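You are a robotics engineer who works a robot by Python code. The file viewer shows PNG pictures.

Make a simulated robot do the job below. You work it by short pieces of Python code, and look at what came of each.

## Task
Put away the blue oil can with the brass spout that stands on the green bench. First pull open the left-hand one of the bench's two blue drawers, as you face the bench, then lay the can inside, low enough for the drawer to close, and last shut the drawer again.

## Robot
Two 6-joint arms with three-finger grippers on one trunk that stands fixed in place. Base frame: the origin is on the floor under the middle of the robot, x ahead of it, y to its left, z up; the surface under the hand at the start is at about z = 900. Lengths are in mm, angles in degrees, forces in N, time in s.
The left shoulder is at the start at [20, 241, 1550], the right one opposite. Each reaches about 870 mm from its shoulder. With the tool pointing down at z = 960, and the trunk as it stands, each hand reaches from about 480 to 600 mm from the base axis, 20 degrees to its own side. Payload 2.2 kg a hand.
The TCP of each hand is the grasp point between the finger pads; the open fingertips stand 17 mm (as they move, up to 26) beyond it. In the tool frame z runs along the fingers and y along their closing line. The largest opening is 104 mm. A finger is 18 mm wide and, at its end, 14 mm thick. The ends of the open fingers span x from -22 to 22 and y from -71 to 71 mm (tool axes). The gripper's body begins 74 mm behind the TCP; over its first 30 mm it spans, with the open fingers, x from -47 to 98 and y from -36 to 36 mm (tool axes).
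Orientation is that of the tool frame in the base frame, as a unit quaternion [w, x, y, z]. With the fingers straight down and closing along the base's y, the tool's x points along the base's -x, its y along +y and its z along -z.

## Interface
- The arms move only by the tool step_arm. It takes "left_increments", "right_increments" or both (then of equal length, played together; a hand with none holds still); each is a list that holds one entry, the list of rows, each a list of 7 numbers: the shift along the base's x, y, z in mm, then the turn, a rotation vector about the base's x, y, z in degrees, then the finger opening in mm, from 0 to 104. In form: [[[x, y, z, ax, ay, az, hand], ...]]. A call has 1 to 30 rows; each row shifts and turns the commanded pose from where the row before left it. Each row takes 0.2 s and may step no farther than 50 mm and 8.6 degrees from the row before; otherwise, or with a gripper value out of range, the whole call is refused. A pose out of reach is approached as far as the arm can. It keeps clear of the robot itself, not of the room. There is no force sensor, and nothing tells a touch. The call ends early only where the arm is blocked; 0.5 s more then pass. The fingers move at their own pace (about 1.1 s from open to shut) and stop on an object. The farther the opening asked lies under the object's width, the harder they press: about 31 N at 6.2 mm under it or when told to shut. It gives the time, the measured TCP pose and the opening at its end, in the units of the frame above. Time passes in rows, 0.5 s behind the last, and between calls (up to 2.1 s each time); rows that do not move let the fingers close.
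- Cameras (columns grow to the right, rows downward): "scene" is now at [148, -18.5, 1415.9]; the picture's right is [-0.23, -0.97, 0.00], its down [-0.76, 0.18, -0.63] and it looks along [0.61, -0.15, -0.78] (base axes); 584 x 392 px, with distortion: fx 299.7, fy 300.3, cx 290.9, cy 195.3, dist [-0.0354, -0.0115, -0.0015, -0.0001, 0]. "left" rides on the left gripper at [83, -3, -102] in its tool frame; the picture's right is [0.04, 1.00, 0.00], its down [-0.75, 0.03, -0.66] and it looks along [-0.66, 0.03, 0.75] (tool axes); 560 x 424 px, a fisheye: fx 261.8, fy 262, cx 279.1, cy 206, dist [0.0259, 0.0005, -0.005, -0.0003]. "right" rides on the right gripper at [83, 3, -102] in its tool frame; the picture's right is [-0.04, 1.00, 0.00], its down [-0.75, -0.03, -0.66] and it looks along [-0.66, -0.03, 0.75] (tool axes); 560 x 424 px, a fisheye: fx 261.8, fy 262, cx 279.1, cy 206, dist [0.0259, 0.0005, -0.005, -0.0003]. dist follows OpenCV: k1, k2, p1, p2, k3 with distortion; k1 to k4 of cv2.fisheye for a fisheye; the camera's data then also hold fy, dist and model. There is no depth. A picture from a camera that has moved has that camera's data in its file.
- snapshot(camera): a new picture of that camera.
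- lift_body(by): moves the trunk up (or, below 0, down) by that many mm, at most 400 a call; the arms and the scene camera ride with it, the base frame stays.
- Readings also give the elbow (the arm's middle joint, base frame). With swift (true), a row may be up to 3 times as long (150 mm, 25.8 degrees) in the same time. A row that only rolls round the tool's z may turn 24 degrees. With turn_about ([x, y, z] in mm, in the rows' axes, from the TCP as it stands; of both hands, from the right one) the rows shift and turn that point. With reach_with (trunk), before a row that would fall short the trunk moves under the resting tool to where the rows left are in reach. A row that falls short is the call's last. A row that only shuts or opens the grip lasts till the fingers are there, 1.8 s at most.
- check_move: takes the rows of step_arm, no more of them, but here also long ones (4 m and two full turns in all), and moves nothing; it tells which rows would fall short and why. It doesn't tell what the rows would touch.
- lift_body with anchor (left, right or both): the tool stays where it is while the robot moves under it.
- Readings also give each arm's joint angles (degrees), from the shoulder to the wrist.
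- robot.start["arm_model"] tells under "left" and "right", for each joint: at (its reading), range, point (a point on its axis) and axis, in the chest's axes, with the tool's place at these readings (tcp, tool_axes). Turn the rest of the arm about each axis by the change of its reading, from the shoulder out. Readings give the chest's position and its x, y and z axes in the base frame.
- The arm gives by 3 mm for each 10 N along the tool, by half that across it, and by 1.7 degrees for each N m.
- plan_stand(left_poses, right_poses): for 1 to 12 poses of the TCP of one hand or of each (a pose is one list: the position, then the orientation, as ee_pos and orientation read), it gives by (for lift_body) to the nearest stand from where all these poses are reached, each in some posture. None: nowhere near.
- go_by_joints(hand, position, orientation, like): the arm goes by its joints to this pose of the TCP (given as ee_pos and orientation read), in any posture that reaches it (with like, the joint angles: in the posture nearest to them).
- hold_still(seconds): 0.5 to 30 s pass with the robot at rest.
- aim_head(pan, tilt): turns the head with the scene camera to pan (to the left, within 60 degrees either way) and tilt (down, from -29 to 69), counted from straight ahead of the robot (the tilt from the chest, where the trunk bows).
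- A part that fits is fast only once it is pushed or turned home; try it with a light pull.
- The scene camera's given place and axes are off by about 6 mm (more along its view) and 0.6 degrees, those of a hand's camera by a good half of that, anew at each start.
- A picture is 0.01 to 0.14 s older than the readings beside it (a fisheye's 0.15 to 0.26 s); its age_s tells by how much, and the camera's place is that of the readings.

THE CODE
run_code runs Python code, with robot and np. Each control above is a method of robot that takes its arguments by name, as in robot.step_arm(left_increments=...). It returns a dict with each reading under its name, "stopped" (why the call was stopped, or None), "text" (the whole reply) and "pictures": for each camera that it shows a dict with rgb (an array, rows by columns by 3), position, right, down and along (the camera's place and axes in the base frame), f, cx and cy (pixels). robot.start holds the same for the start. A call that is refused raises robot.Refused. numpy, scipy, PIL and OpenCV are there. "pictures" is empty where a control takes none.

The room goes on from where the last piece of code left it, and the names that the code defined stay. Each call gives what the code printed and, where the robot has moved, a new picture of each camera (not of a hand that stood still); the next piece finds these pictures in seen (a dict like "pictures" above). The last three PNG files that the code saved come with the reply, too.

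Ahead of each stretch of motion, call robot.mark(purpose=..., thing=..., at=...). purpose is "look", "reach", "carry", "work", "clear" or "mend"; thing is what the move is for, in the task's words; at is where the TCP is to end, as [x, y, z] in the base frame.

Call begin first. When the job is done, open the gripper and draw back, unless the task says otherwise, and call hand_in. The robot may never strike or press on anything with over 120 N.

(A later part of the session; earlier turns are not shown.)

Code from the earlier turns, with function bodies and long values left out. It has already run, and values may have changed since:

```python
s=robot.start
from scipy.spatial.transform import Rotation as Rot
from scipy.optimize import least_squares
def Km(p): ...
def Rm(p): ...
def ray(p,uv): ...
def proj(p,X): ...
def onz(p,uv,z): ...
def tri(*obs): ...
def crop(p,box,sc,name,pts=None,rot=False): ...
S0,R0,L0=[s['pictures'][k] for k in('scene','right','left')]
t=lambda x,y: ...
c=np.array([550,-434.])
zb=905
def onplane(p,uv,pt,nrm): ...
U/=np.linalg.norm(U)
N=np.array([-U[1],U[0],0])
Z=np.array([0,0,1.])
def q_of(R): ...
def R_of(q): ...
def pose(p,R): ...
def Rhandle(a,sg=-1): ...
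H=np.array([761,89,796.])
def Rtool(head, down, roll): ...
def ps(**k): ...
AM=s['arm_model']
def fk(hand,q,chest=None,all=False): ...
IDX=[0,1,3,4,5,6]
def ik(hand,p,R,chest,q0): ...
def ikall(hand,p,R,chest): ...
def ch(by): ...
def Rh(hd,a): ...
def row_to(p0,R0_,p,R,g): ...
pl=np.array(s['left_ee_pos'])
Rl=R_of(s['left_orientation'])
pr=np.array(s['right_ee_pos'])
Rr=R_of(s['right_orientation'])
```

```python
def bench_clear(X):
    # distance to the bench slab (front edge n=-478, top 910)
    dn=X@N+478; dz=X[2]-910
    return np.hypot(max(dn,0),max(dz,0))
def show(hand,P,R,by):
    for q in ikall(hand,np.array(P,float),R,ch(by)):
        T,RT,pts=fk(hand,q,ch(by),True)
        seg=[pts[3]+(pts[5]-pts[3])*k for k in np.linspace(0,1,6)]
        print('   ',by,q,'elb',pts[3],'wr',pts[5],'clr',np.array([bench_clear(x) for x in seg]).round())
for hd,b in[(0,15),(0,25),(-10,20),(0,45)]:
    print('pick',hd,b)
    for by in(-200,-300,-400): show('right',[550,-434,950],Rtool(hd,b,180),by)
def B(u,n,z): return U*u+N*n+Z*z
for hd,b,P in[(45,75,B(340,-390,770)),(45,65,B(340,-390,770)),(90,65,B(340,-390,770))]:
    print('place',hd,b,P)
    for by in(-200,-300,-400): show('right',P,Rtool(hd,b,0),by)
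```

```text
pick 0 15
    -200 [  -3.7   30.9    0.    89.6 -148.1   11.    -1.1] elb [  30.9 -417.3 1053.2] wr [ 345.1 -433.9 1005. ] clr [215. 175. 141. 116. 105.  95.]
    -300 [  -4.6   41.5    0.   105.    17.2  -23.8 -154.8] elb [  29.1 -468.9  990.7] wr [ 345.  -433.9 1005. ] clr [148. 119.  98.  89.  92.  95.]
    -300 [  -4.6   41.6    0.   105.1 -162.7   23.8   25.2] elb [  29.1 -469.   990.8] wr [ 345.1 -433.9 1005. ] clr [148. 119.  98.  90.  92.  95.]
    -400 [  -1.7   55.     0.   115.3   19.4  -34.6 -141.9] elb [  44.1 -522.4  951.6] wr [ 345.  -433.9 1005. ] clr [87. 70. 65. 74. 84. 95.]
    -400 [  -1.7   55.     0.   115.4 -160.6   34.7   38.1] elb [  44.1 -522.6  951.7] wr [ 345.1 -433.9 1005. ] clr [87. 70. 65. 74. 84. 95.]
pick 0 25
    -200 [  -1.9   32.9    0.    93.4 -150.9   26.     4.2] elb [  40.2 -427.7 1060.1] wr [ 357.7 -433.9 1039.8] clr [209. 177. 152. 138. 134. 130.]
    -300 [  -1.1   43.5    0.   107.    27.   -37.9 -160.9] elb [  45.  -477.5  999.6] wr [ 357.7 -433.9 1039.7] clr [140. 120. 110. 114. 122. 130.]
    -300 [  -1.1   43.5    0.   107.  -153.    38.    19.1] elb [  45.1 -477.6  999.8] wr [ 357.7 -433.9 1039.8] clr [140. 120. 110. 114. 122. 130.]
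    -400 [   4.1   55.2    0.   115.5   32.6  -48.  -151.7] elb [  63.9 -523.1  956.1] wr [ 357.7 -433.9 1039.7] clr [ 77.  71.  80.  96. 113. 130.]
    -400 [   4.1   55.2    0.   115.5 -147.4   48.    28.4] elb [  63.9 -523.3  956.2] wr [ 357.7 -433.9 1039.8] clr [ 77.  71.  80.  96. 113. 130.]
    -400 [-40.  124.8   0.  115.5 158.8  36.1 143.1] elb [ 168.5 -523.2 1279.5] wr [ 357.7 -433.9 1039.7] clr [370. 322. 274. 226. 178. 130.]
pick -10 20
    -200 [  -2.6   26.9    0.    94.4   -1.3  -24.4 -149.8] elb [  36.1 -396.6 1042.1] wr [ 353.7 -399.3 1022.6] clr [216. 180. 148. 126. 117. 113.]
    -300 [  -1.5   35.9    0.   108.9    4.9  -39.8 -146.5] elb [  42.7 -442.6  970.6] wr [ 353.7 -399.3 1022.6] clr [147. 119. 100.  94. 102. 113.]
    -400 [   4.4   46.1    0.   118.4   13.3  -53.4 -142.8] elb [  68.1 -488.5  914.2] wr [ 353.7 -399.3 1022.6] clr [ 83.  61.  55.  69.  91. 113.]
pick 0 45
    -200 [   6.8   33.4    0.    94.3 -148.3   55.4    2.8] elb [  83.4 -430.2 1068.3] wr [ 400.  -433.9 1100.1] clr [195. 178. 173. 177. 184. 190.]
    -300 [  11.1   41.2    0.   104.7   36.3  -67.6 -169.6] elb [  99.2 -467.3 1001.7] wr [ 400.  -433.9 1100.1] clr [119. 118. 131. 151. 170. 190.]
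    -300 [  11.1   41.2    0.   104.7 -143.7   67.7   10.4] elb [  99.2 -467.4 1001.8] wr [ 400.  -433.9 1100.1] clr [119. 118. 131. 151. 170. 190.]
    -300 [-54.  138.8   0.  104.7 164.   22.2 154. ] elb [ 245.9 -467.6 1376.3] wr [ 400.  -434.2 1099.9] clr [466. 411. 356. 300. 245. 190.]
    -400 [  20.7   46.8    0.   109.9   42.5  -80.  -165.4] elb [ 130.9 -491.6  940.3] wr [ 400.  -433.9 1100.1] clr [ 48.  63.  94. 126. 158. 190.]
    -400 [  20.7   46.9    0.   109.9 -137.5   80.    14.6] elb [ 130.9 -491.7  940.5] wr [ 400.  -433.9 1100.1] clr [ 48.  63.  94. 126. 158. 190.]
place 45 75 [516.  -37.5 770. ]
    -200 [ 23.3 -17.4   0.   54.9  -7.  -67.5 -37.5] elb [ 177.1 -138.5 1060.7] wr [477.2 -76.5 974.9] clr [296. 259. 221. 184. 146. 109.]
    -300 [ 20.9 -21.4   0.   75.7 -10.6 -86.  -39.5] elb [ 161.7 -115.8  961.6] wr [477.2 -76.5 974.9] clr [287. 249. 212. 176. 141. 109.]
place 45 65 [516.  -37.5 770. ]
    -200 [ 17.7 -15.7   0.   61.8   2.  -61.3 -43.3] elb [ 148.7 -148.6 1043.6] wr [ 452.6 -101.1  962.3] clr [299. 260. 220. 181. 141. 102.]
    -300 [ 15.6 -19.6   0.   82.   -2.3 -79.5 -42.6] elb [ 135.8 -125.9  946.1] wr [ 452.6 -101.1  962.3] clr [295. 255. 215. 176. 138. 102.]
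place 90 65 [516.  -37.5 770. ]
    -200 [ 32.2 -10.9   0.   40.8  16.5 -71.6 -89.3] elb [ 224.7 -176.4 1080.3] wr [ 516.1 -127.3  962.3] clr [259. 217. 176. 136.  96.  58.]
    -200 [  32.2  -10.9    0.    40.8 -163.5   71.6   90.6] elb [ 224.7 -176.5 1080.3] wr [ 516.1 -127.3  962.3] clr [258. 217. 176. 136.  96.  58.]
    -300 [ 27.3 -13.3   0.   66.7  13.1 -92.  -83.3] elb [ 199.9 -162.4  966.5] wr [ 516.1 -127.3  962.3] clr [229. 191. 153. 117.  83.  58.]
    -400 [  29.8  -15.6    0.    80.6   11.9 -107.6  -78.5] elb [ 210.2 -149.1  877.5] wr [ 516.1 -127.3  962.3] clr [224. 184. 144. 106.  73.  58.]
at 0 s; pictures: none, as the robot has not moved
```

```python
def box(x,y,z,n=(4,3,3)):
    return np.array([[a,b,c] for a in np.linspace(*x,n[0]) for b in np.linspace(*y,n[1]) for c in np.linspace(*z,n[2])])
def handpts(g):
    return np.vstack([box((-22,22),(g/2,g/2+19),(-74,22),(3,2,6)),box((-22,22),(-g/2-19,-g/2),(-74,22),(3,2,6)),
      box((-47,98),(-36,36),(-104,-74),(7,4,2)),box((-50,105),(-45,45),(-140,-104),(7,4,2)),box((-50,50),(-50,50),(-260,-140),(3,3,5))])
def smooth(n):
    k=np.arange(1,n+1)/n; r=.22
    v=np.minimum(np.minimum((k-.5/n)/r,(1-k+.5/n)/r),1); v=np.sin(v*np.pi/2); return np.cumsum(v)/v.sum()
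def rows_of(p0,R0_,poses,gs):
    rows=[]
    for (p,R),g in zip(poses,gs):
        rows.append(row_to(p0,R0_,p,R,g));p0,R0_=np.array(p),R
    return rows
def lin(p0,Ra,p1,Rb,n):
    rv=Rot.from_matrix(Rb@Ra.T).as_rotvec()
    return [(p0+(np.array(p1)-p0)*k,Rot.from_rotvec(rv*k).as_matrix()@Ra) for k in smooth(n)]
def mx(rows):
    r=np.array(rows);return np.linalg.norm(r[:,:3],axis=1).max().round(1),np.linalg.norm(r[:,3:6],axis=1).max().round(2)
def chest(r): return np.array(r['chest position']),np.array(r['chest axes']).T
def track(hand,poses,chs,q,every=3):
    for i,(p,R) in enumerate(poses):
        q,e=ik(hand,p,R,chs,q)
        if i%every==0 or i==len(poses)-1:
            pts=fk(hand,q,chs,True)[2];print(i,p,q,round(e,1),'elb',pts[3])
    return q
RH=Rh(-35,20)
PL1=H-RH[:,2]*105+Z*400
PW=np.array([470,-225,1020.]);RW=Rtool(0,18,-155)
for by in(0,-200,-400): show('right',PW,RW,by)
qW,e=ik('right',PW,RW,ch(0),[0,0,0,80,0,-10,-150]);print(qW,e)
n=27
q0=np.array(s['right_joint angles'])
jp=[fk('right',q0+(qW-q0)*k,ch(0)) for k in smooth(n)]
lp=lin(pr,Rr,PW,RW,n)
rposes=[(a[0],b[1]) for a,b in zip(lp,jp)];rposes[-1]=(PW,RW)
tip=np.array([472,-356,1075.])
for p,R in rposes[::3]:
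    hp=handpts(104)@R.T+p;print(p,'minz',hp[:,2].min().round(),'tip',np.linalg.norm(hp-tip,axis=1).min().round())
rr=rows_of(pr,Rr,rposes,[104]*n)
lposes=lin(pl,Rl,PL1,RH,n);lr=rows_of(pl,Rl,lposes,np.linspace(102,50,n))
print(mx(rr),mx(lr))
track('right',rposes,ch(0),q0,5);ql=track('left',lposes,ch(0),s['left_joint angles'],5)
track('left',[(H+N*d,RH) for d in(100,50,0,50,100,150,200,250,300,350)],ch(-400),ql,1)
print(robot.check_move(left_increments=[lr],right_increments=[rr])['text'])
```

```text
0 [ -12.6   -2.3    0.    85.4  -14.5   -0.9 -142.9] elb [ -25.6 -227.2 1207.9] wr [ 268.2 -224.9 1085.6] clr [448. 401. 355. 308. 263. 218.]
    0 [-12.6  -2.4   0.   85.5 164.    0.9  38.7] elb [ -25.6 -227.2 1207.9] wr [ 268.2 -224.8 1085.6] clr [448. 401. 355. 309. 263. 218.]
    -200 [ -15.2   -4.9    0.   124.3   -0.4  -37.1 -159.6] elb [ -40.9 -211.7 1011.2] wr [ 268.2 -224.9 1085.6] clr [371. 332. 296. 264. 238. 218.]
[ -12.6   -2.3    0.    85.4  -14.5   -0.9 -142.9] 2.3600267301067686e-13
[ 498.7 -186.2 1131.4] minz 1109.0 tip 104.0
[ 496.4 -189.3 1122.6] minz 1096.0 tip 98.0
[ 492.7 -194.3 1108.1] minz 1070.0 tip 100.0
[ 488.9 -199.5 1093.3] minz 1043.0 tip 110.0
[ 485.1 -204.6 1078.5] minz 1018.0 tip 96.0
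[ 481.3 -209.8 1063.7] minz 997.0 tip 87.0
[ 477.4 -214.9 1048.9] minz 977.0 tip 76.0
[ 473.6 -220.1 1034.1] minz 966.0 tip 74.0
[ 470.7 -224.1 1022.6] minz 965.0 tip 82.0
(np.float64(5.4), np.float64(7.61)) (np.float64(8.8), np.float64(3.74))
0 [ 498.7 -186.2 1131.4] [  25.2   -8.1    0.    86.4   -7.9 -111.3   -0.3] 0.0 elb [ 191.8 -193.1 1254.8]
5 [ 494.  -192.6 1113.1] [ 16.2  -9.3   0.   95.2 -11.4 -99.2 -25.4] 0.0 elb [ 143.3 -185.8 1232.6]
10 [ 487.6 -201.2 1088.4] [  4.4 -10.4   0.  102.1 -14.  -78.  -58.8] 0.0 elb [  75.5 -179.3 1214.9]
15 [ 481.3 -209.8 1063.7] [ -5.7  -9.3   0.  102.4 -13.7 -52.4 -91.3] 0.0 elb [  16.  -185.7 1209.2]
20 [ 474.9 -218.4 1039. ] [ -11.8   -5.8    0.    95.7  -12.2  -24.  -122.4] 0.0 elb [ -20.4 -206.7 1208.7]
25 [ 470.2 -224.8 1020.7] [ -12.6   -2.5    0.    85.9  -13.    -1.7 -143.6] 0.0 elb [ -25.8 -226.5 1207.9]
26 [ 470. -225. 1020.] [ -12.6   -2.3    0.    85.4  -14.5   -0.9 -142.9] 0.0 elb [ -25.6 -227.2 1207.9]
0 [ 555.8  293.6 1185.8] [  37.9    6.8    0.    75.5    6.3 -113.3   -1.3] 0.0 elb [ 252.8  282.1 1299.2]
5 [ 576.3  269.2 1193.4] [  37.6    8.5    0.    76.4   18.3 -107.4    9.4] 0.0 elb [ 250.6  291.6 1298.9]
10 [ 603.9  236.4 1203.6] [ 35.4   9.7   0.   78.   31.  -95.8  21.5] 0.0 elb [ 240.4  298.7 1291.4]
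15 [ 631.4  203.7 1213.8] [ 32.1   9.1   0.   79.4  39.6 -80.8  30.6] 0.0 elb [ 225.3  295.5 1278.5]
20 [ 659.   170.9 1224. ] [ 28.7   6.2   0.   79.2  45.1 -63.4  36.3] 0.0 elb [ 210.2  278.4 1264.9]
25 [ 679.4  146.5 1231.6] [ 27.    2.6   0.   77.   48.7 -49.3  37.8] 0.0 elb [ 202.4  256.5 1257.8]
26 [ 680.2  145.6 1231.9] [ 27.    2.4   0.   76.9  48.9 -48.7  37.8] 0.0 elb [ 202.2  255.6 1257.6]
0 [690.6 160.  796. ] [ 28.4   3.9   0.   68.   56.1 -44.6  29.2] 0.0 elb [209.3 264.4 862.8]
1 [725.8 124.5 796. ] [ 35.8  -0.2   0.   56.   55.5 -40.6  25. ] 0.0 elb [244.9 239.7 888.9]
2 [761.  89. 796.] [ 45.9  -3.5   0.   37.9  60.5 -34.2  15.9] 0.0 elb [286.5 219.9 932.8]
3 [725.8 124.5 796. ] [ 35.8  -0.2   0.   56.   55.5 -40.6  25. ] 0.0 elb [244.9 239.7 888.9]
4 [690.6 160.  796. ] [ 28.4   3.9   0.   68.   56.1 -44.6  29.2] 0.0 elb [209.3 264.4 862.8]
5 [655.4 195.5 796. ] [ 22.1   8.9   0.   77.2  59.2 -46.8  31.9] 0.0 elb [175.  294.3 846.6]
6 [620.2 231.  796. ] [ 16.1  14.9   0.   84.4  64.2 -47.2  33.7] 0.0 elb [140.4 329.5 839.1]
7 [585.  266.5 796. ] [ 10.   21.9   0.   90.   70.8 -45.7  34.4] 0.0 elb [104.9 369.4 841.2]
8 [549.8 302.  796. ] [  3.6  30.    0.   94.2  79.5 -42.3  33.3] 0.0 elb [ 68.6 412.7 854.6]
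9 [514.6 337.5 796. ] [ -3.5  39.    0.   97.1  91.2 -37.2  29.2] 0.0 elb [ 33.4 457.3 881.3]
right hand would fall short: row 6, 7, 8, 9, 10, 11, 12, 13, 14, 15, 16, 17, 18, 19, 20, 21, 22, 23, 24, 25, 26 (row 6: the arm would meet the robot's body; short by 5.0 mm and 7.0 degrees; another posture of the arm reaches the last pose; with reach_with the robot looks for a place from which the rows are in reach)
at 0 s; pictures: scene
```

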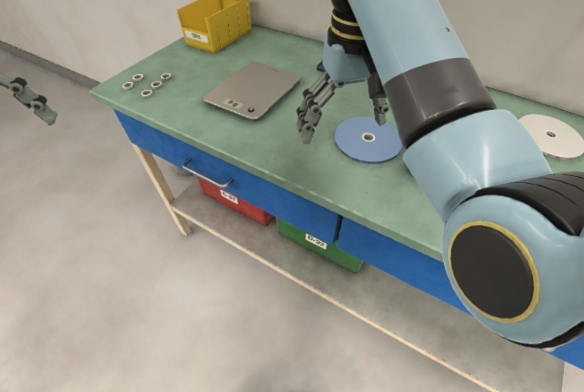

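```python
def probe(q):
    p,R=fk('right',np.array(q,float),ch(0))
    return robot.check_move(right_increments=[[row_to(pr,Rr,p,R,104)]])['text']
for j1,j4 in[(0,80),(15,70),(22,60),(30,45),(40,30)]:
    for j2 in(-4,-8,-12,-16,-20):
        tx=probe([j1,j2,0,j4,0,-70,-20]); 
        print(j1,j4,j2,tx[:150])
        if 'would fall' in tx: break
```

```text
0 80 -4 every row is in reach
0 80 -8 right hand would fall short: row 1 (row 1: the arm would meet the robot's body; short by 182.0 mm and 18.0 degrees; another posture of the arm reaches
15 70 -4 every row is in reach
15 70 -8 every row is in reach
15 70 -12 right hand would fall short: row 1 (row 1: the arm would meet the robot's body; short by 138.0 mm and 23.0 degrees; no clear posture reaches the last 
22 60 -4 every row is in reach
22 60 -8 every row is in reach
22 60 -12 right hand would fall short: row 1 (row 1: the arm would meet the robot's body; short by 136.0 mm and 21.0 degrees; no clear posture reaches the last 
30 45 -4 every row is in reach
30 45 -8 every row is in reach
30 45 -12 right hand would fall short: row 1 (row 1: the arm would meet the robot's body; short by 137.0 mm and 19.0 degrees; no clear posture reaches the last 
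40 30 -4 every row is in reach
40 30 -8 every row is in reach
40 30 -12 every row is in reach
40 30 -16 right hand would fall short: row 1 (row 1: the arm would meet the robot's body; short by 181.0 mm and 27.0 degrees; no clear posture reaches the last
at 0 s; pictures: scene
```

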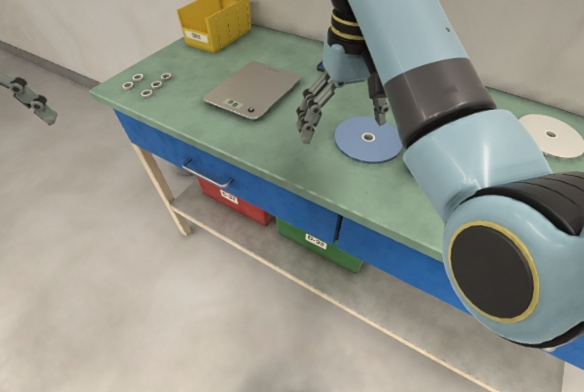

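```python
PW=np.array([515,-232,1045.]);RW=Rtool(0,33,0)
q=np.array(s['right_joint angles'])
for by in(0,-100,-200,-300,-400,-430):
    q,e=ik('right',PW,RW,ch(by),q);pts=fk('right',q,ch(by),True)[2];print(by,q,round(e,1),pts[3],pts[5],bench_clear(pts[3]).round())
    print('   ',robot.check_move(right_increments=[[row_to(pr,Rr,PW-Z*by,RW,104)]])['text'][:140])
n=14
rposes=lin(pr,Rr,PW,RW,n)
for p,R in rposes[::3]:
    hp=handpts(104)@R.T+p;print(p,'minz',hp[:,2].min().round(),'tip',np.linalg.norm(hp-tip,axis=1).min().round())
rr=rows_of(pr,Rr,rposes,[104]*n)
n2=16
rr=rr+[[0,0,0,0,0,0,104]]*(n2-n)
lposes=lin(pl,Rl,PL1,RH,n2);lr=rows_of(pl,Rl,lposes,np.linspace(100,50,n2))
print(mx(rr),mx(lr))
print(robot.check_move(left_increments=[lr],right_increments=[rr])['text'])
```

```text
0 [ -4.7  -1.5   0.   92.1  -1.4 -30.5  -0.1] 0.0 [  21.9 -232.5 1204.8] [ 337.  -232.1 1160.5] 419.0
    every row is in reach
-100 [ -4.4  -2.    0.  109.9  -1.3 -48.5  -0.9] 0.0 [  23.7 -229.3 1104.9] [ 337.  -232.1 1160.5] 356.0
    every row is in reach
-200 [  1.4  -2.7   0.  122.9  -1.7 -67.3  -1.6] 0.0 [  58.2 -225.1 1007.2] [ 337.  -232.1 1160.5] 294.0
    every row is in reach
-300 [ 13.   -3.3   0.  131.   -2.4 -87.   -2.2] 0.0 [ 126.3 -221.2  922.3] [ 337.  -232.1 1160.5] 232.0
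    every row is in reach
-400 [  29.7   -3.6    0.   133.4   -3.3 -106.    -2.6] 0.0 [ 215.4 -219.8  866.7] [ 337.  -232.1 1160.5] 170.0
    every row is in reach
-430 [  35.2   -3.5    0.   132.9   -3.5 -111.1   -2.6] 0.0 [ 241.9 -220.1  857.1] [ 337.  -232.1 1160.5] 151.0
    every row is in reach
[ 499.2 -187.  1130.2] minz 1108.0 tip 103.0
[ 502.9 -197.3 1110.7] minz 1084.0 tip 89.0
[ 506.9 -209.  1088.5] minz 1059.0 tip 78.0
[ 511.  -220.7 1066.4] minz 1035.0 tip 64.0
[ 514.7 -231.  1046.9] minz 1007.0 tip 54.0
(np.float64(8.5), np.float64(4.83)) (np.float64(14.8), np.float64(6.29))
every row is in reach
at 0 s; pictures: scene
```

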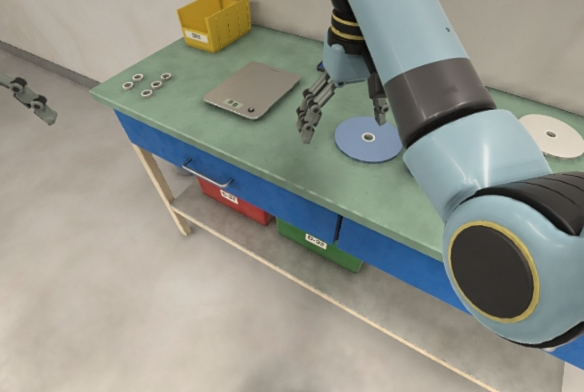

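```python
PW=np.array([514,-213,1045.]);RW=Rtool(6,33,0)
n=14
rr=rows_of(pr,Rr,lin(pr,Rr,PW,RW,n),[104]*n)
lr=rows_of(pl,Rl,lin(pl,Rl,PL1,RH,n),np.linspace(100,50,n))
print(mx(rr),mx(lr))
def rep(r):
    global last; last=r
    for k,v in r.items():
        if k not in('pictures','text'): print(k,v)
robot.mark(purpose='reach',thing='handle of the left-hand drawer',at=[761,89,796])
r=robot.step_arm(left_increments=[lr],right_increments=[rr]);rep(r)
```

```text
(np.float64(7.8), np.float64(4.85)) (np.float64(16.9), np.float64(7.19))
stopped None
time 3.3
left_ee_pos [680.3, 145.4, 1230.6]
left_orientation [0.281, -0.357, 0.737, -0.501]
left_finger_gap 50.0
left_joint angles [26.7, 2.4, 0.0, 77.1, 48.9, -48.6, 37.7]
left_elbow [200.2, 256.8, 1255.5]
right_ee_pos [513.1, -214.6, 1044.2]
right_orientation [0.474, -0.046, 0.879, 0.026]
right_finger_gap 104.2
right_joint angles [-5.0, -1.3, 0.0, 92.3, 8.6, -31.1, -11.8]
right_elbow [20.8, -235.1, 1206.5]
left joints allow a turn about the tool's z of [210.0, -130.0]
right joints allow a turn about the tool's z of [180.0, -160.0]
trunk travel left (down, up) [-742.0, 0.0]
chest position [-0.2, 0.9, 1549.1]
chest axes [[1.0, 0.0, 0.0003], [0.0, 1.0, -0.0001], [-0.0003, 0.0001, 1.0]]
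head pan, tilt [-13.5, 51.1]
at 3 s; pictures: scene, right, left
```

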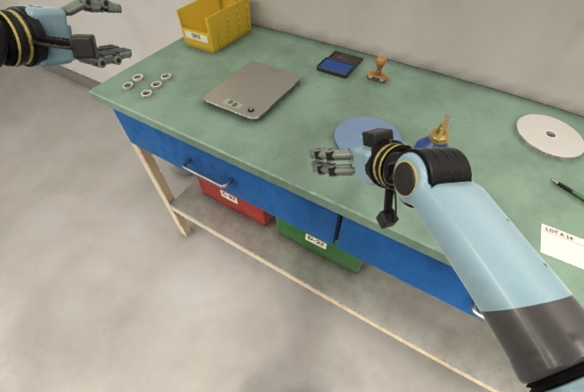

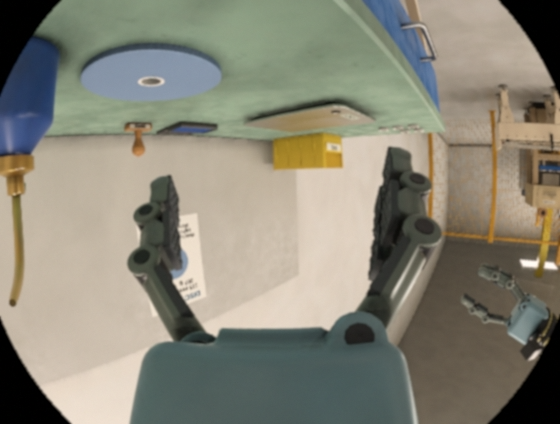

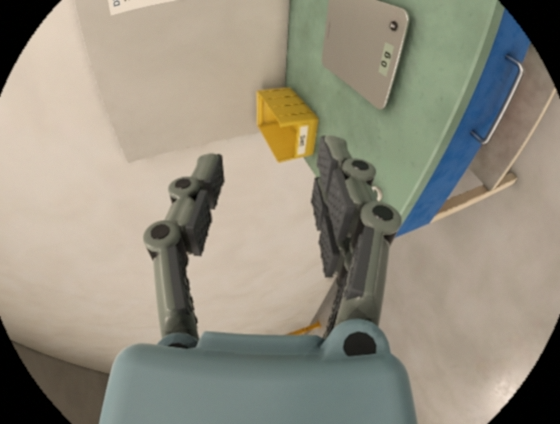

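```python
S1,R1,L1=[seen[k] for k in('scene','right','left')]
crop(S1,(290,100,480,240),6,'a.png');crop(R1,(0,20,110,320),4,'b.png');crop(L1,(450,40,550,160),9,'c.png')
for p in(S1,R1,L1):print(p['position'],p['along'].round(3)*100)
```

```text
[ 148.1  -18.5 1415.9] [ 61.  -14.7 -77.8]
[ 383.  -223.7 1031.8] [98.8  7.8 13.4]
[ 553.9  132.5 1264. ] [ 96.2  12.7 -24.3]
at 3 s; pictures: a.png, b.png, c.png
```

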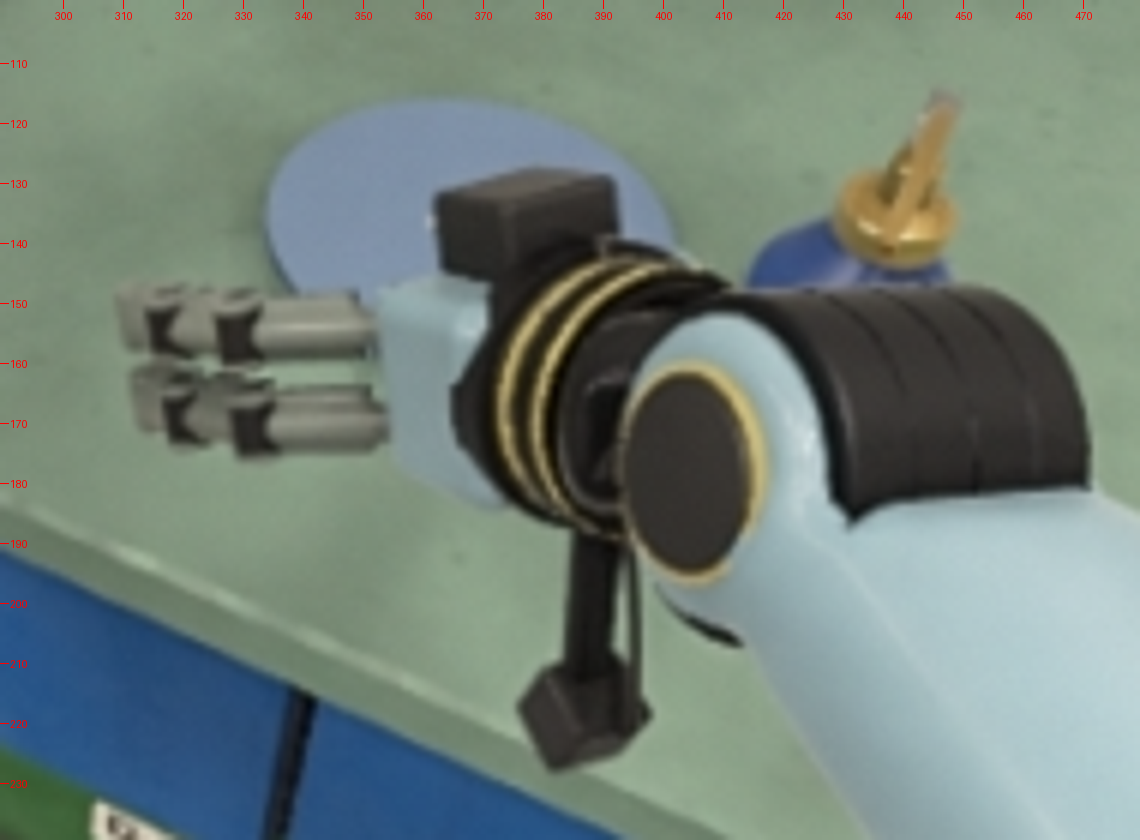

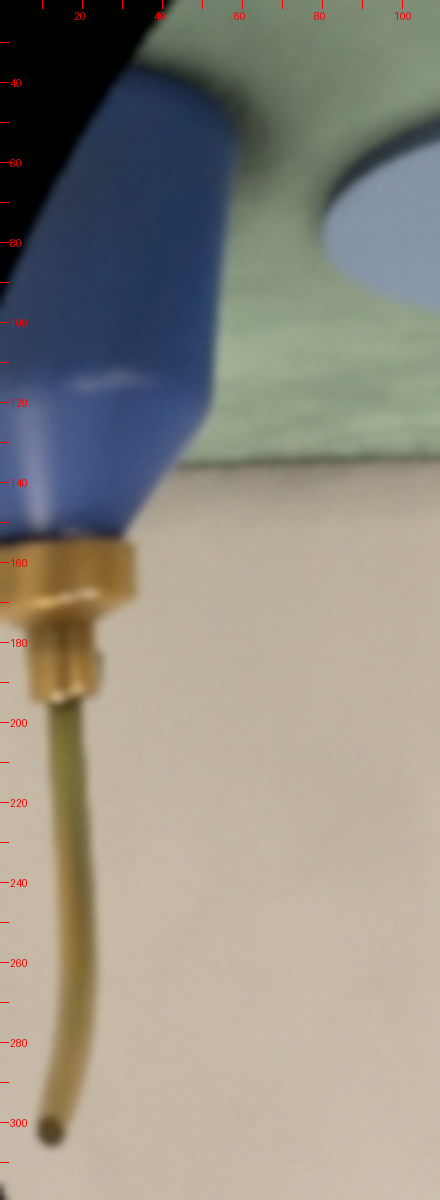

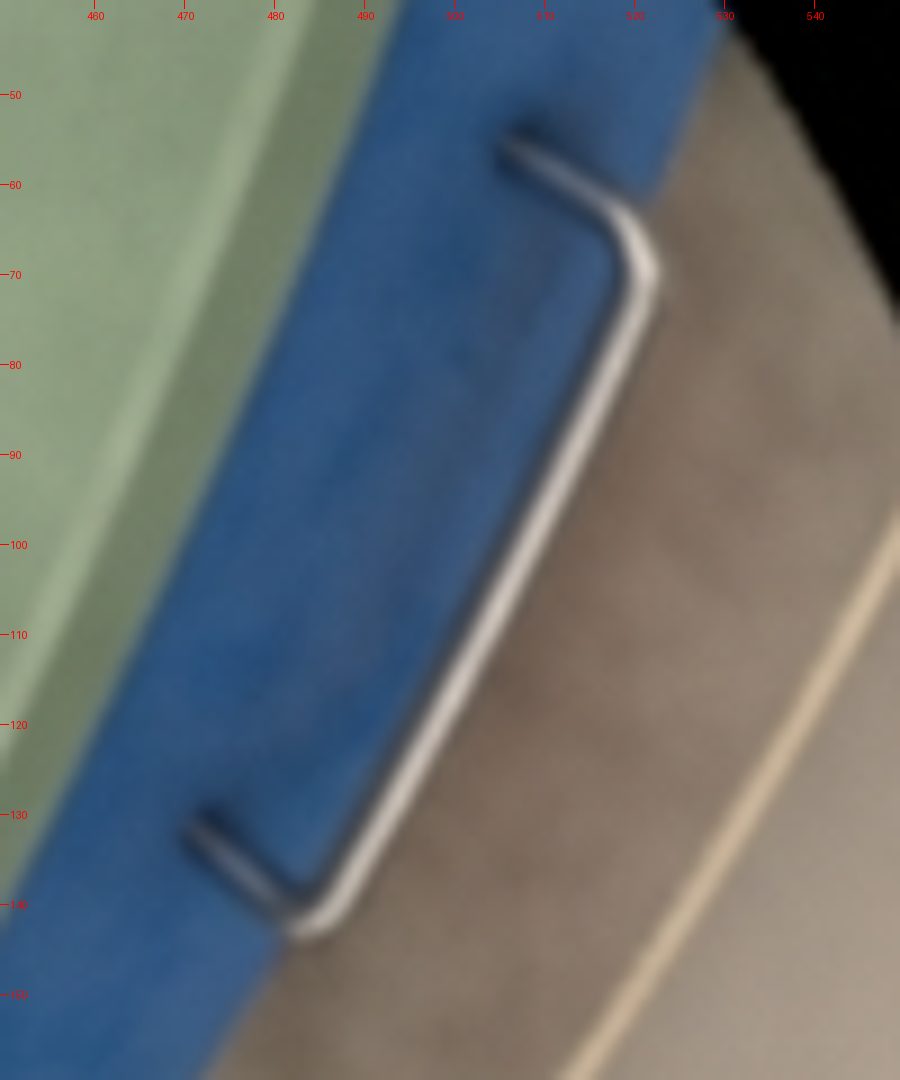

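```python
print('tip',tri((R0,(61.5,134)),(R1,(12.3,302)),(S1,(439.5,136))), tri((R0,(61.5,134)),(R1,(12.3,302))))
print('pump top',tri((R0,(73,186)),(R1,(15.5,194))))
print('cap top',tri((R0,(79.5,177.5)),(R1,(14,172)),(S1,(439,134))))
print('footL',tri((S0,(190,158.5)),(L0,(202.5,184.5)),(L1,(471.5,131.5))))
print('footR',tri((S0,(231.5,178.8)),(L0,(149.3,143)),(L1,(506.5,56))))
print('cornerL',tri((S0,(183,165)),(L0,(209.5,177)),(L1,(484,142))))
print('cornerR',tri((S0,(223,185.3)),(L0,(156.5,135.7)),(L1,(520,66))))
print('disc',tri((S0,t(1105,411)),(R0,t(559,610)),(L0,t(21,478)),(R1,(151,81))))
crop(R1,(340,0,460,140),8,'a.png')
base=[(35,36.5),(45,39.5),(53,44),(58,51)]
for z in(900,905,910,915):
    P=np.array([onz(R0,b,z)[:2] for b in [(104,118.5),(112,114.5),(120,116),(128,121),(134,129),(137.5,139),(136.5,148)]]+[onz(R1,b,z)[:2] for b in base])
    r=least_squares(lambda q:np.linalg.norm(P-q[:2],axis=1)-q[2],[550,-434,36]);print(z,r.x,r.fun)
```

```text
tip (array([ 467.1, -352. , 1086.4]), array([3.7, 1.2, 4.3])) (array([ 464.9, -349.7, 1084.3]), array([0.2, 0.2]))
pump top (array([ 547. , -429.1, 1033.6]), array([1.7, 1.7]))
cap top (array([ 548.4, -431.8, 1015.2]), array([1.1, 1.2, 0.4]))
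footL (array([844.2, 123.3, 793.4]), array([1.2, 2.4, 3.1]))
footR (array([729.1,  11.4, 796.9]), array([0.4, 3.3, 3.3]))
cornerL (array([819.7, 144.6, 795. ]), array([1.4, 2.2, 3.3]))
cornerR (array([709. ,  35.5, 800.1]), array([1.7, 2.3, 3. ]))
disc (array([ 672.4, -344.8,  920.9]), array([2.1, 2.1, 2.4, 3.6]))
900 [ 553.3 -443.    38.2] [-2.3  1.4  2.4  3.1  2.7  2.8  1.9 -6.  -4.5 -2.3  0.6]
905 [ 550.5 -436.5   36.8] [-1.4  1.1  1.3  1.5  1.   1.4  1.2 -2.5 -2.1 -1.3 -0.2]
910 [ 547.3 -429.9   35.2] [-0.5  0.6 -0.  -0.4 -1.  -0.1  0.7  0.8  0.4  0.  -0.6]
915 [ 543.9 -423.1   33.7] [ 0.5  0.  -1.6 -2.6 -3.2 -1.5  0.6  4.   2.9  1.6 -0.6]
at 3 s; pictures: a.png
```

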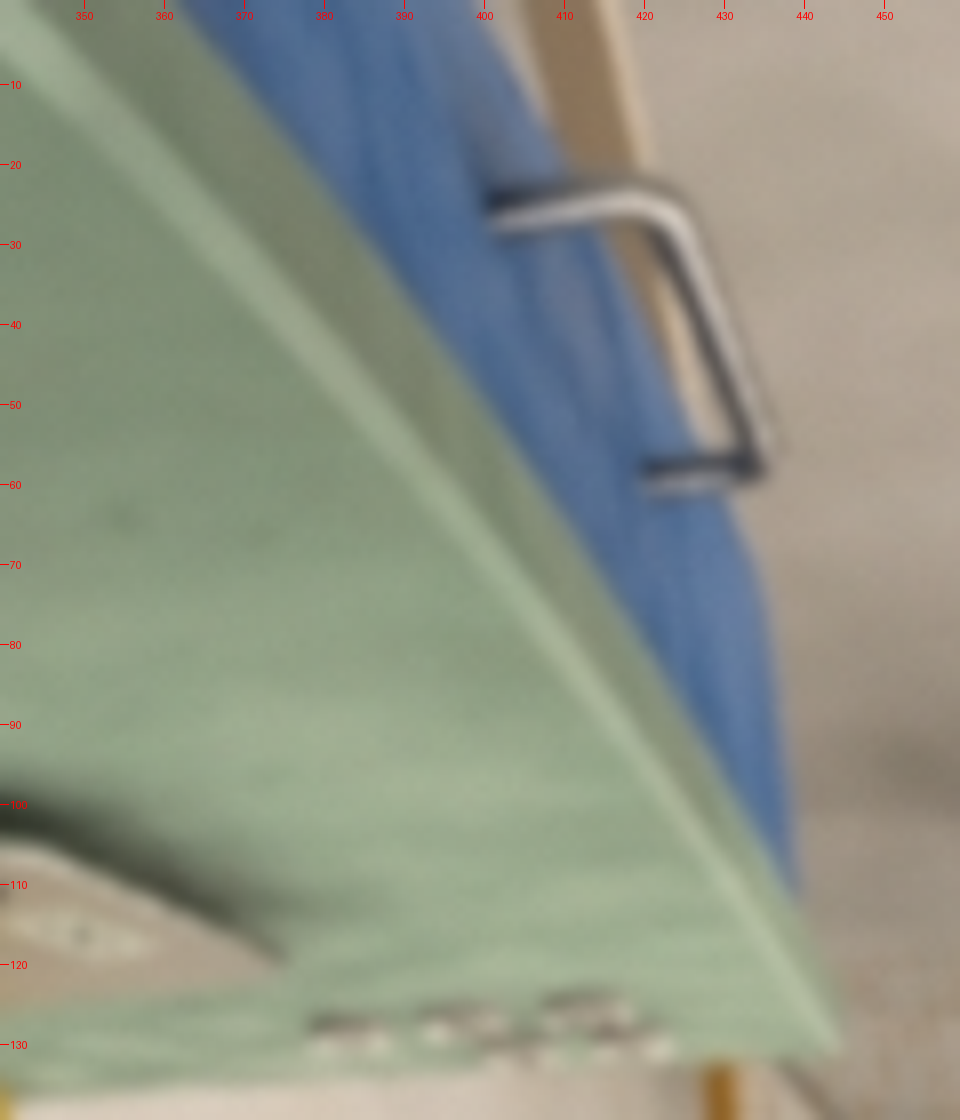

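```python
print('footR',tri((S0,(231.5,178.8)),(L0,(149.3,143)),(L1,(506.5,56)),(R1,(400.5,26))))
print('footL',tri((S0,(190,158.5)),(L0,(202.5,184.5)),(L1,(471.5,131.5)),(R1,(419.5,59))))
robot.mark(purpose='reach',thing='handle of the left-hand drawer',at=[680,146,832])
r=robot.lift_body(by=-400,anchor='right');rep(r);print(r['text'][:300])
```

```text
footR (array([730.2,  10.8, 795. ]), array([1.2, 3.5, 3. , 0.6]))
footL (array([844.7, 123.3, 792.4]), array([0.9, 2.5, 3.2, 0.6]))
stopped None
time 10.0
left_ee_pos [680.7, 144.7, 832.0]
left_orientation [0.281, -0.356, 0.737, -0.501]
left_finger_gap 50.0
left_joint angles [27.9, 2.6, 0.0, 83.6, 47.3, -50.2, 40.4]
left_elbow [205.0, 254.3, 842.6]
right_ee_pos [513.2, -214.4, 1044.3]
right_orientation [0.474, -0.046, 0.879, 0.026]
right_finger_gap 104.2
right_joint angles [33.2, -3.8, 0.0, 138.3, 1.8, -109.9, -4.5]
right_elbow [232.4, -217.2, 860.9]
trunk travel left (down, up) [-342.0, 400.0]
chest position [23.5, 0.6, 1149.6]
chest axes [[0.996, 0.0, -0.0891], [0.0, 1.0, 0.0], [0.0891, 0.0, 0.996]]
head pan, tilt [-13.5, 51.1]
time: 10.0
left_ee_pos: [680.7, 144.7, 832.0]
left_orientation: [0.281, -0.356, 0.737, -0.501]
left_finger_gap: 50.0
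left_joint angles: [27.9, 2.6, 0.0, 83.6, 47.3, -50.2, 40.4]
left_elbow: [205.0, 254.3, 842.6]
right_ee_pos: [513.2, -214.4, 1044.3]
right_orientation: [0.474, -0.046, 0.879, 0.026]
r
at 10 s; pictures: scene, left
```

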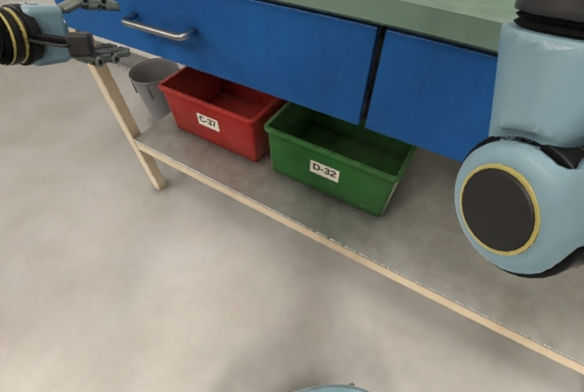

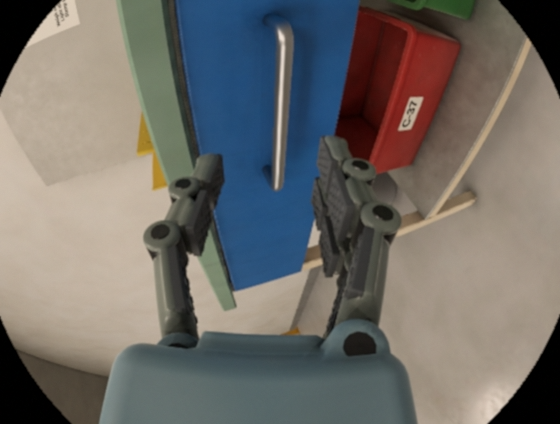

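```python
S2,L2=seen['scene'],seen['left']
print(S2['position'],S2['along']*100,L2['position'])
crop(S2,(110,0,210,60),10,'a.png');crop(L2,(230,0,330,210),5,'b.png');crop(S2,(330,0,420,140),7,'c.png')
```

```text
[ 155.5  -18.6 1010.4] [ 61.  -14.7 -77.9] [553.3 132.2 865. ]
at 10 s; pictures: a.png, b.png, c.png
```

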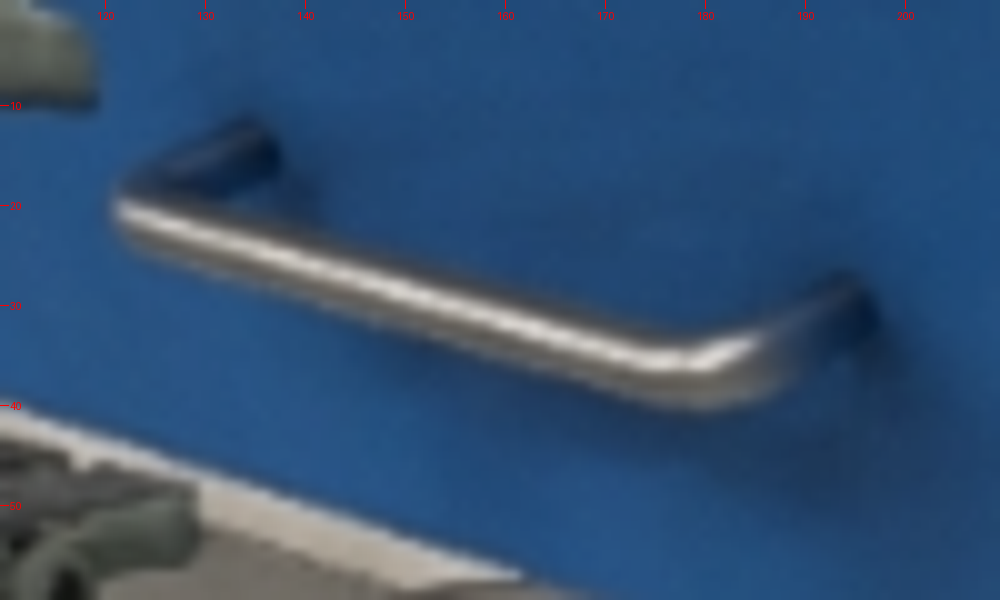

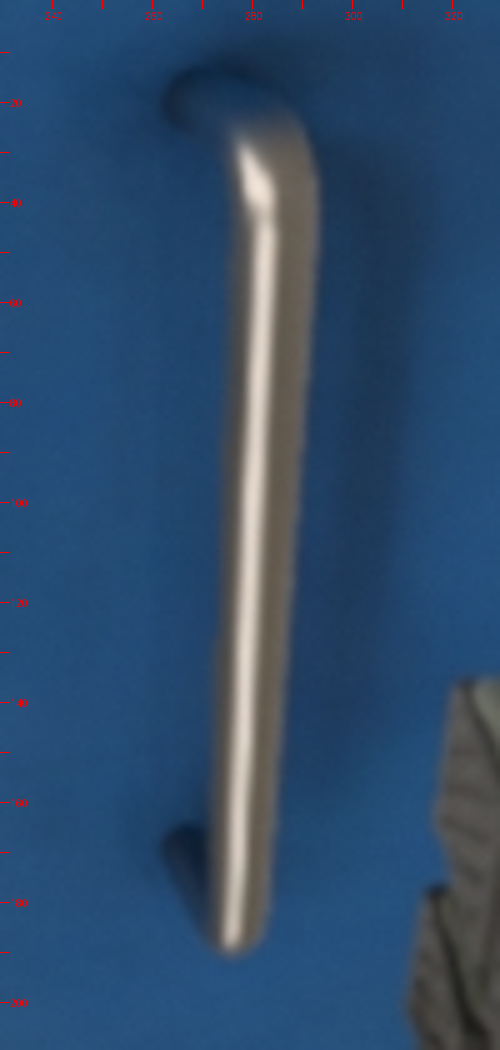

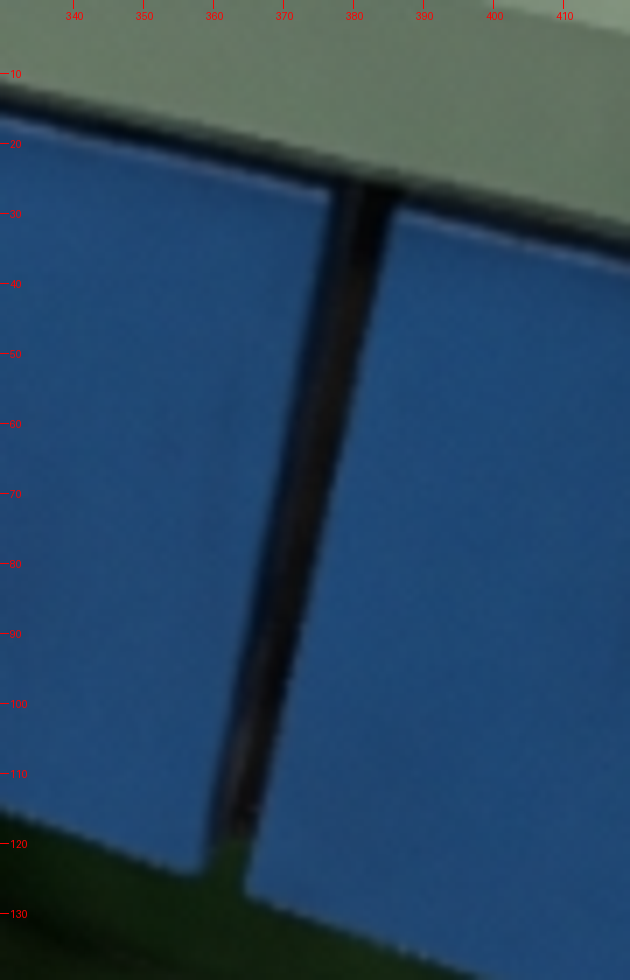

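```python
views={'S0':(S0,'s'),'S1':(S1,'s'),'S2':(S2,'s'),'L0':(L0,'l'),'L1':(L1,'l'),'L2':(L2,'l'),'R0':(R0,'r'),'R1':(R1,'r')}
def corr(p,x):
    R=Rm(p);q=dict(p);R2=R@Rot.from_rotvec(np.radians(x[3:])).as_matrix()
    q['position']=np.array(p['position'])+R@x[:3];q['right'],q['down'],q['along']=R2.T;return q
free={'disc':{'S0':t(1105,411),'R0':t(559,610),'L0':t(21,478),'R1':(151,81)},
'btn':{'S0':t(753,329),'R0':t(1021,800),'L0':t(327,667),'L1':(393.5,26)},
'n1':{'S0':t(440,280),'R0':t(1290,880),'L0':t(726,830)},'n2':{'S0':t(384,257),'R0':t(1316,902),'L0':t(800,870)},
'n3':{'S0':t(414,232),'R0':t(1280,926),'L0':t(768,891)},
'tip':{'R0':(61.5,134),'R1':(12.3,302),'S1':(439.5,136)},'cap':{'R0':(79.5,177.5),'S1':(439,134),'R1':(14,172)},
'lab1':{'S0':t(687,590),'L0':t(641,470),'S2':(208,122),'L2':(410.5,113.5)},
'lab2':{'S0':t(948,725),'L0':t(387,262),'S2':(324.5,171)}}
# params: yaw, nfront, nbar, zbar, uR, uL, uFR, uFL, zbot, ztop
mod={'footR':(lambda m:(m[4],m[1],m[3]),{'S0':(231.5,178.8),'L0':(149.3,143),'L1':(506.5,56),'R1':(400.5,26),'S2':(194,30),'L2':(269,20)}),
'footL':(lambda m:(m[5],m[1],m[3]),{'S0':(190,158.5),'L0':(202.5,184.5),'L1':(471.5,131.5),'R1':(419.5,59),'S2':(134.5,14.3),'L2':(266.5,168.5)}),
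'BR':(lambda m:(m[6],m[1],m[8]),{'S0':t(998,733),'L0':t(213,167),'S2':(358,125)}),
'BL':(lambda m:(m[7],m[1],m[8]),{'S0':t(394,425),'L0':t(866,692),'L2':(302,271)}),
'TR':(lambda m:(m[6],m[1],m[9]),{'S2':(376.5,27.5)}),'TL':(lambda m:(m[7],m[1],m[9]),{'L2':(234,290)})}
bar={'S0':[(190,170.3),(210,180.3)],'L0':[(170,144.5),(200,168.5)],'L1':[(515,85),(495,122)],'R1':[(427,37),(432,50)],'S2':[(135,24.7),(170,34.7)],'L2':[(283.5,60),(278.3,160)]}
names=list(free);X0=np.array([tri(*[(views[v][0],uv) for v,uv in free[k].items()])[0] for k in names])
def res(x):
    cs={'s':x[:6],'l':x[6:12],'r':x[12:18]};m=x[18:28];X=x[28:].reshape(-1,3)
    V={k:corr(p,cs[c]) for k,(p,c) in views.items()}
    a=np.radians(m[0]);M=np.array([[np.cos(a),np.sin(a),0],[-np.sin(a),np.cos(a),0],[0,0,1]])
    o=[]
    for k,P in zip(names,X):
        for v,uv in free[k].items(): o+=list((proj(V[v],P)[0]-uv)/.8)
    for k,(f,ob) in mod.items():
        for v,uv in ob.items(): o+=list((proj(V[v],np.array(f(m))@M)[0]-uv)/.8)
    for v,l in bar.items():
        for uv in l:
            oo,d=ray(V[v],uv);P=np.array([600,m[2],m[3]])@M;nn=np.cross(d,M[0]);nn/=np.linalg.norm(nn)
            o.append((P-oo)@nn/np.linalg.norm(P-oo)*280/.6)
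    o+=list(x[:6]/[4,4,6,.4,.4,.4])+list(x[6:12]/[2,2,3,.25,.25,.25])+list(x[12:18]/[2,2,3,.25,.25,.25])
    return np.array(o)
x0=np.r_[np.zeros(18),[44.8,-505,-472,796,525,686,207,1000,720,865],X0.ravel()]
sol=least_squares(res,x0,loss='soft_l1');x=sol.x
np.set_printoptions(precision=2)
print('cams',x[:18].reshape(3,6));print('model',x[18:28]);print(dict(zip(names,x[28:].reshape(-1,3))));print(np.sqrt(np.mean(sol.fun**2)),np.abs(sol.fun).max())
CS={'scene':x[:6],'left':x[6:12],'right':x[12:18]};m=x[18:28]
```

```text
cams [[ 2.57 -3.23 -6.   -0.5  -0.34  0.68]
 [ 4.06  1.54  3.43  0.14  0.26  0.11]
 [-0.71  0.39 -2.54  0.21 -0.1   0.38]]
model [  44.9  -506.52 -471.95  790.25  529.31  689.95  205.99 1009.57  710.7   859.42]
{'disc': array([ 677.95, -349.81,  911.6 ]), 'btn': array([857.33, -73.81, 919.54]), 'n1': array([1045.59,  224.92,  908.45]), 'n2': array([1112.35,  289.06,  905.91]), 'n3': array([1148.59,  258.67,  909.66]), 'tip': array([ 463.21, -352.64, 1083.85]), 'cap': array([ 545.82, -434.19, 1013.23]), 'lab1': array([995.65,  61.82, 398.1 ]), 'lab2': array([ 690.23, -241.98,  400.57])}
0.7107366091500954 3.8940664395700253
at 10 s; pictures: none, as the robot has not moved
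```

```python
a=np.radians(44.9);U=np.array([np.cos(a),np.sin(a),0]);N=np.array([-U[1],U[0],0])
def cur(h): return np.array(last[h+'_ee_pos']),R_of(last[h+'_orientation'])
pl,Rl=cur('left')
for nm,V in(('nom',L2),('cor',corr(L2,CS['left']))):
    print(nm)
    for uv,xt in[((223,157),9),((222,180),9),((319,138),22),((317,160),22)]:
        X=onplane(V,uv,pl+Rl[:,0]*xt,Rl[:,0]);print('  finger',(X-pl)@Rl)
    for uv in bar['L2']+[(281,110)]:
        X=onplane(V,uv,N*-472,N);print('  bar',X@U,X[2],(X-pl)@Rl)
crop(L2,(180,120,380,290),5,'a.png',pts=proj(L2,[pl+Rl@np.array(v) for v in[(0,0,0),(9,-25,20),(-9,-25,20),(22,25,20),(4,25,20),(-22,25,20)]]))
```

```text
nom
  finger [  9.   -31.33  22.7 ]
  finger [  9.   -28.     0.61]
  finger [22.   20.87 23.8 ]
  finger [22.   16.92  0.46]
  bar 549.6936068036563 795.7227776451614 [50.86  1.63 93.61]
  bar 646.2968375734022 795.9343815285595 [-44.41   1.45 109.58]
  bar 592.5070797891927 795.6983633698712 [  8.64   1.66 100.72]
cor
  finger [  9.   -25.34  19.54]
  finger [  9.   -22.23  -1.75]
  finger [22.   24.56 19.41]
  finger [22.   20.67 -2.92]
  bar 552.911346678128 790.2333163024825 [48.    6.78 96.01]
  bar 649.7429960676184 790.2189940176584 [-47.48   6.82 112.09]
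  bar 595.8483347392552 790.108156268885 [  5.67   6.91 103.18]
at 10 s; pictures: a.png
```

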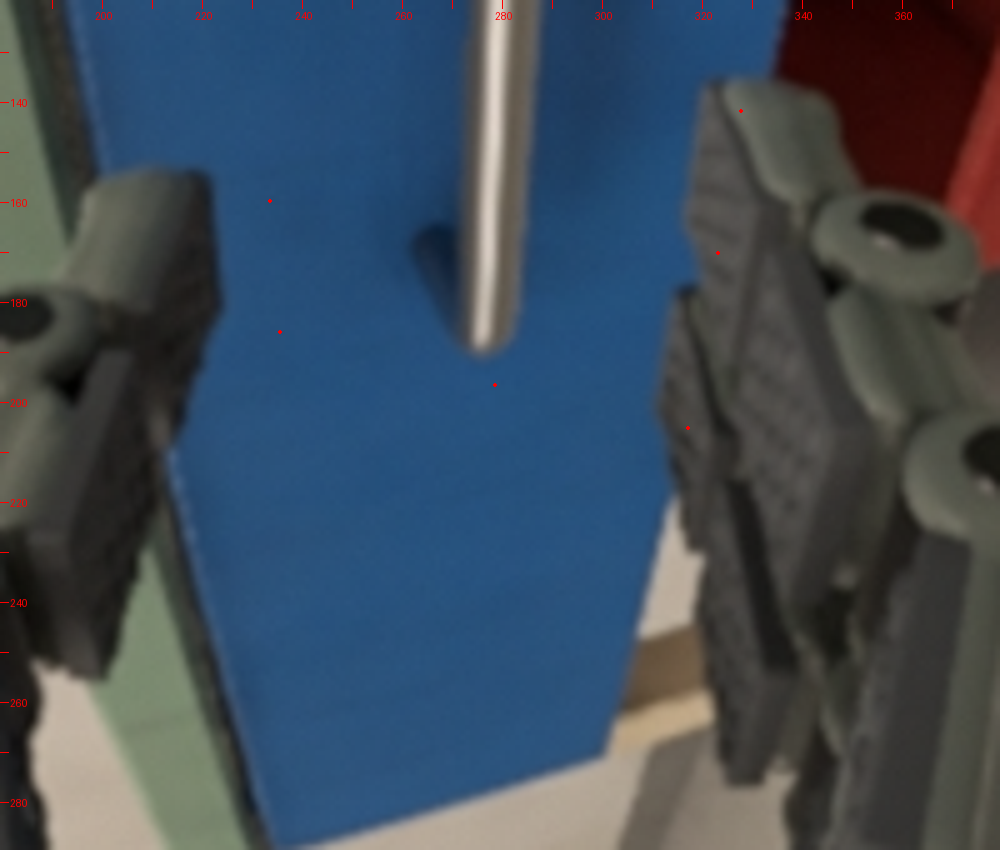

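```python
H=B(607,-472,790.3);RH=Rh(-36,13)
G=H-RH[:,2]*3
n=8
lposes=lin(pl,Rl,G,RH,n)
# drop to the bar's level early so that the bar enters between the fingers
for p,R in lposes: print(((H-p)@R))
lr=rows_of(pl,Rl,lposes,np.linspace(48,34,n));print(mx(lr))
ck=robot.check_move(left_increments=[lr])['text'];print(ck)
if 'every row' in ck:
    robot.mark(purpose='reach',thing='handle of the left-hand drawer',at=[float(v) for v in G])
    r=robot.step_arm(left_increments=[lr]);rep(r)
```

```text
[-5.08  7.03 98.45]
[-4.46  7.34 83.76]
[-3.77  7.14 68.69]
[-3.02  6.41 53.67]
[-2.21  5.15 38.69]
[-1.34  3.38 23.79]
[-0.43  1.15  9.37]
[ 0. -0.  3.]
(np.float64(15.0), np.float64(1.03))
every row is in reach
stopped None
time 12.5
left_ee_pos [760.4, 97.1, 791.2]
left_orientation [0.293, -0.341, 0.705, -0.548]
left_finger_gap 34.6
left_joint angles [43.7, -2.2, 0.0, 46.0, 73.1, -35.0, 7.2]
left_elbow [280.6, 228.1, 897.8]
right_ee_pos [513.2, -214.4, 1044.1]
right_orientation [0.474, -0.046, 0.879, 0.026]
right_finger_gap 104.2
right_joint angles [33.1, -3.8, 0.0, 138.2, 1.8, -109.7, -4.5]
right_elbow [232.4, -217.2, 860.9]
left joints allow a turn about the tool's z of [180.0, -160.0]
trunk travel left (down, up) [-342.0, 400.0]
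chest position [23.0, 0.6, 1149.7]
chest axes [[0.9961, 0.0, -0.0886], [0.0, 1.0, 0.0], [0.0886, 0.0, 0.9961]]
head pan, tilt [-13.5, 51.1]
at 13 s; pictures: scene, left
```

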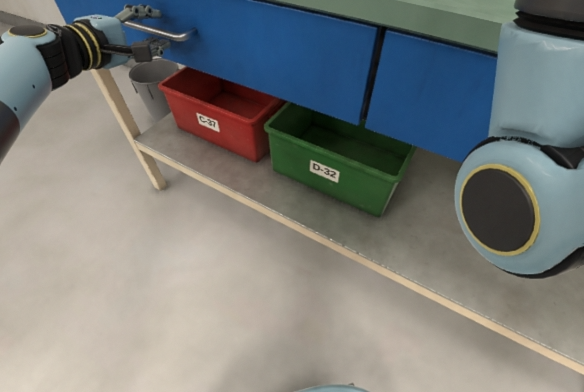

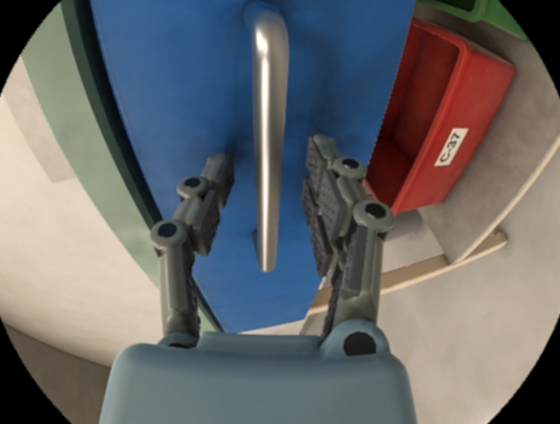

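```python
def straight(v,n,g):
    k=np.diff(np.r_[0,smooth(n)]);return [[*map(float,np.array(v)*a),0,0,0,g] for a in k]
pull=straight(N*240,16,0)
ck=robot.check_move(left_increments=[pull])['text'];print(ck,mx(pull))
robot.mark(purpose='work',thing='left-hand drawer',at=[float(v) for v in G+N*240])
r=robot.step_arm(left_increments=[[[0,0,0,0,0,0,0]]]);print(r['left_finger_gap'],r['left_ee_pos'],r['stopped'])
if 4<r['left_finger_gap']<16 and 'every row' in ck:
    r=robot.step_arm(left_increments=[pull])
rep(r);print((np.array(r['left_ee_pos'])-G)@np.array([U,N,Z]).T)
```

```text
every row is in reach (np.float64(17.8), np.float64(0.0))
6.3 [761.5, 96.5, 790.6] None
stopped None
time 16.9
left_ee_pos [592.3, 263.6, 791.8]
left_orientation [0.287, -0.347, 0.703, -0.551]
left_finger_gap 5.8
left_joint angles [11.2, 22.7, 0.0, 89.4, 85.0, -40.8, 23.9]
left_elbow [106.3, 372.0, 834.2]
right_ee_pos [513.6, -214.3, 1044.0]
right_orientation [0.474, -0.046, 0.879, 0.026]
right_finger_gap 104.2
right_joint angles [33.1, -3.8, 0.0, 138.2, 1.8, -109.7, -4.5]
right_elbow [232.4, -217.2, 860.9]
left joints allow a turn about the tool's z of [190.0, -150.0]
trunk travel left (down, up) [-342.0, 400.0]
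chest position [23.4, 0.7, 1149.8]
chest axes [[0.996, -0.0001, -0.089], [0.0, 1.0, -0.0001], [0.089, 0.0001, 0.996]]
head pan, tilt [-13.5, 51.1]
[ -0.92 237.74   0.83]
at 17 s; pictures: scene, left
```

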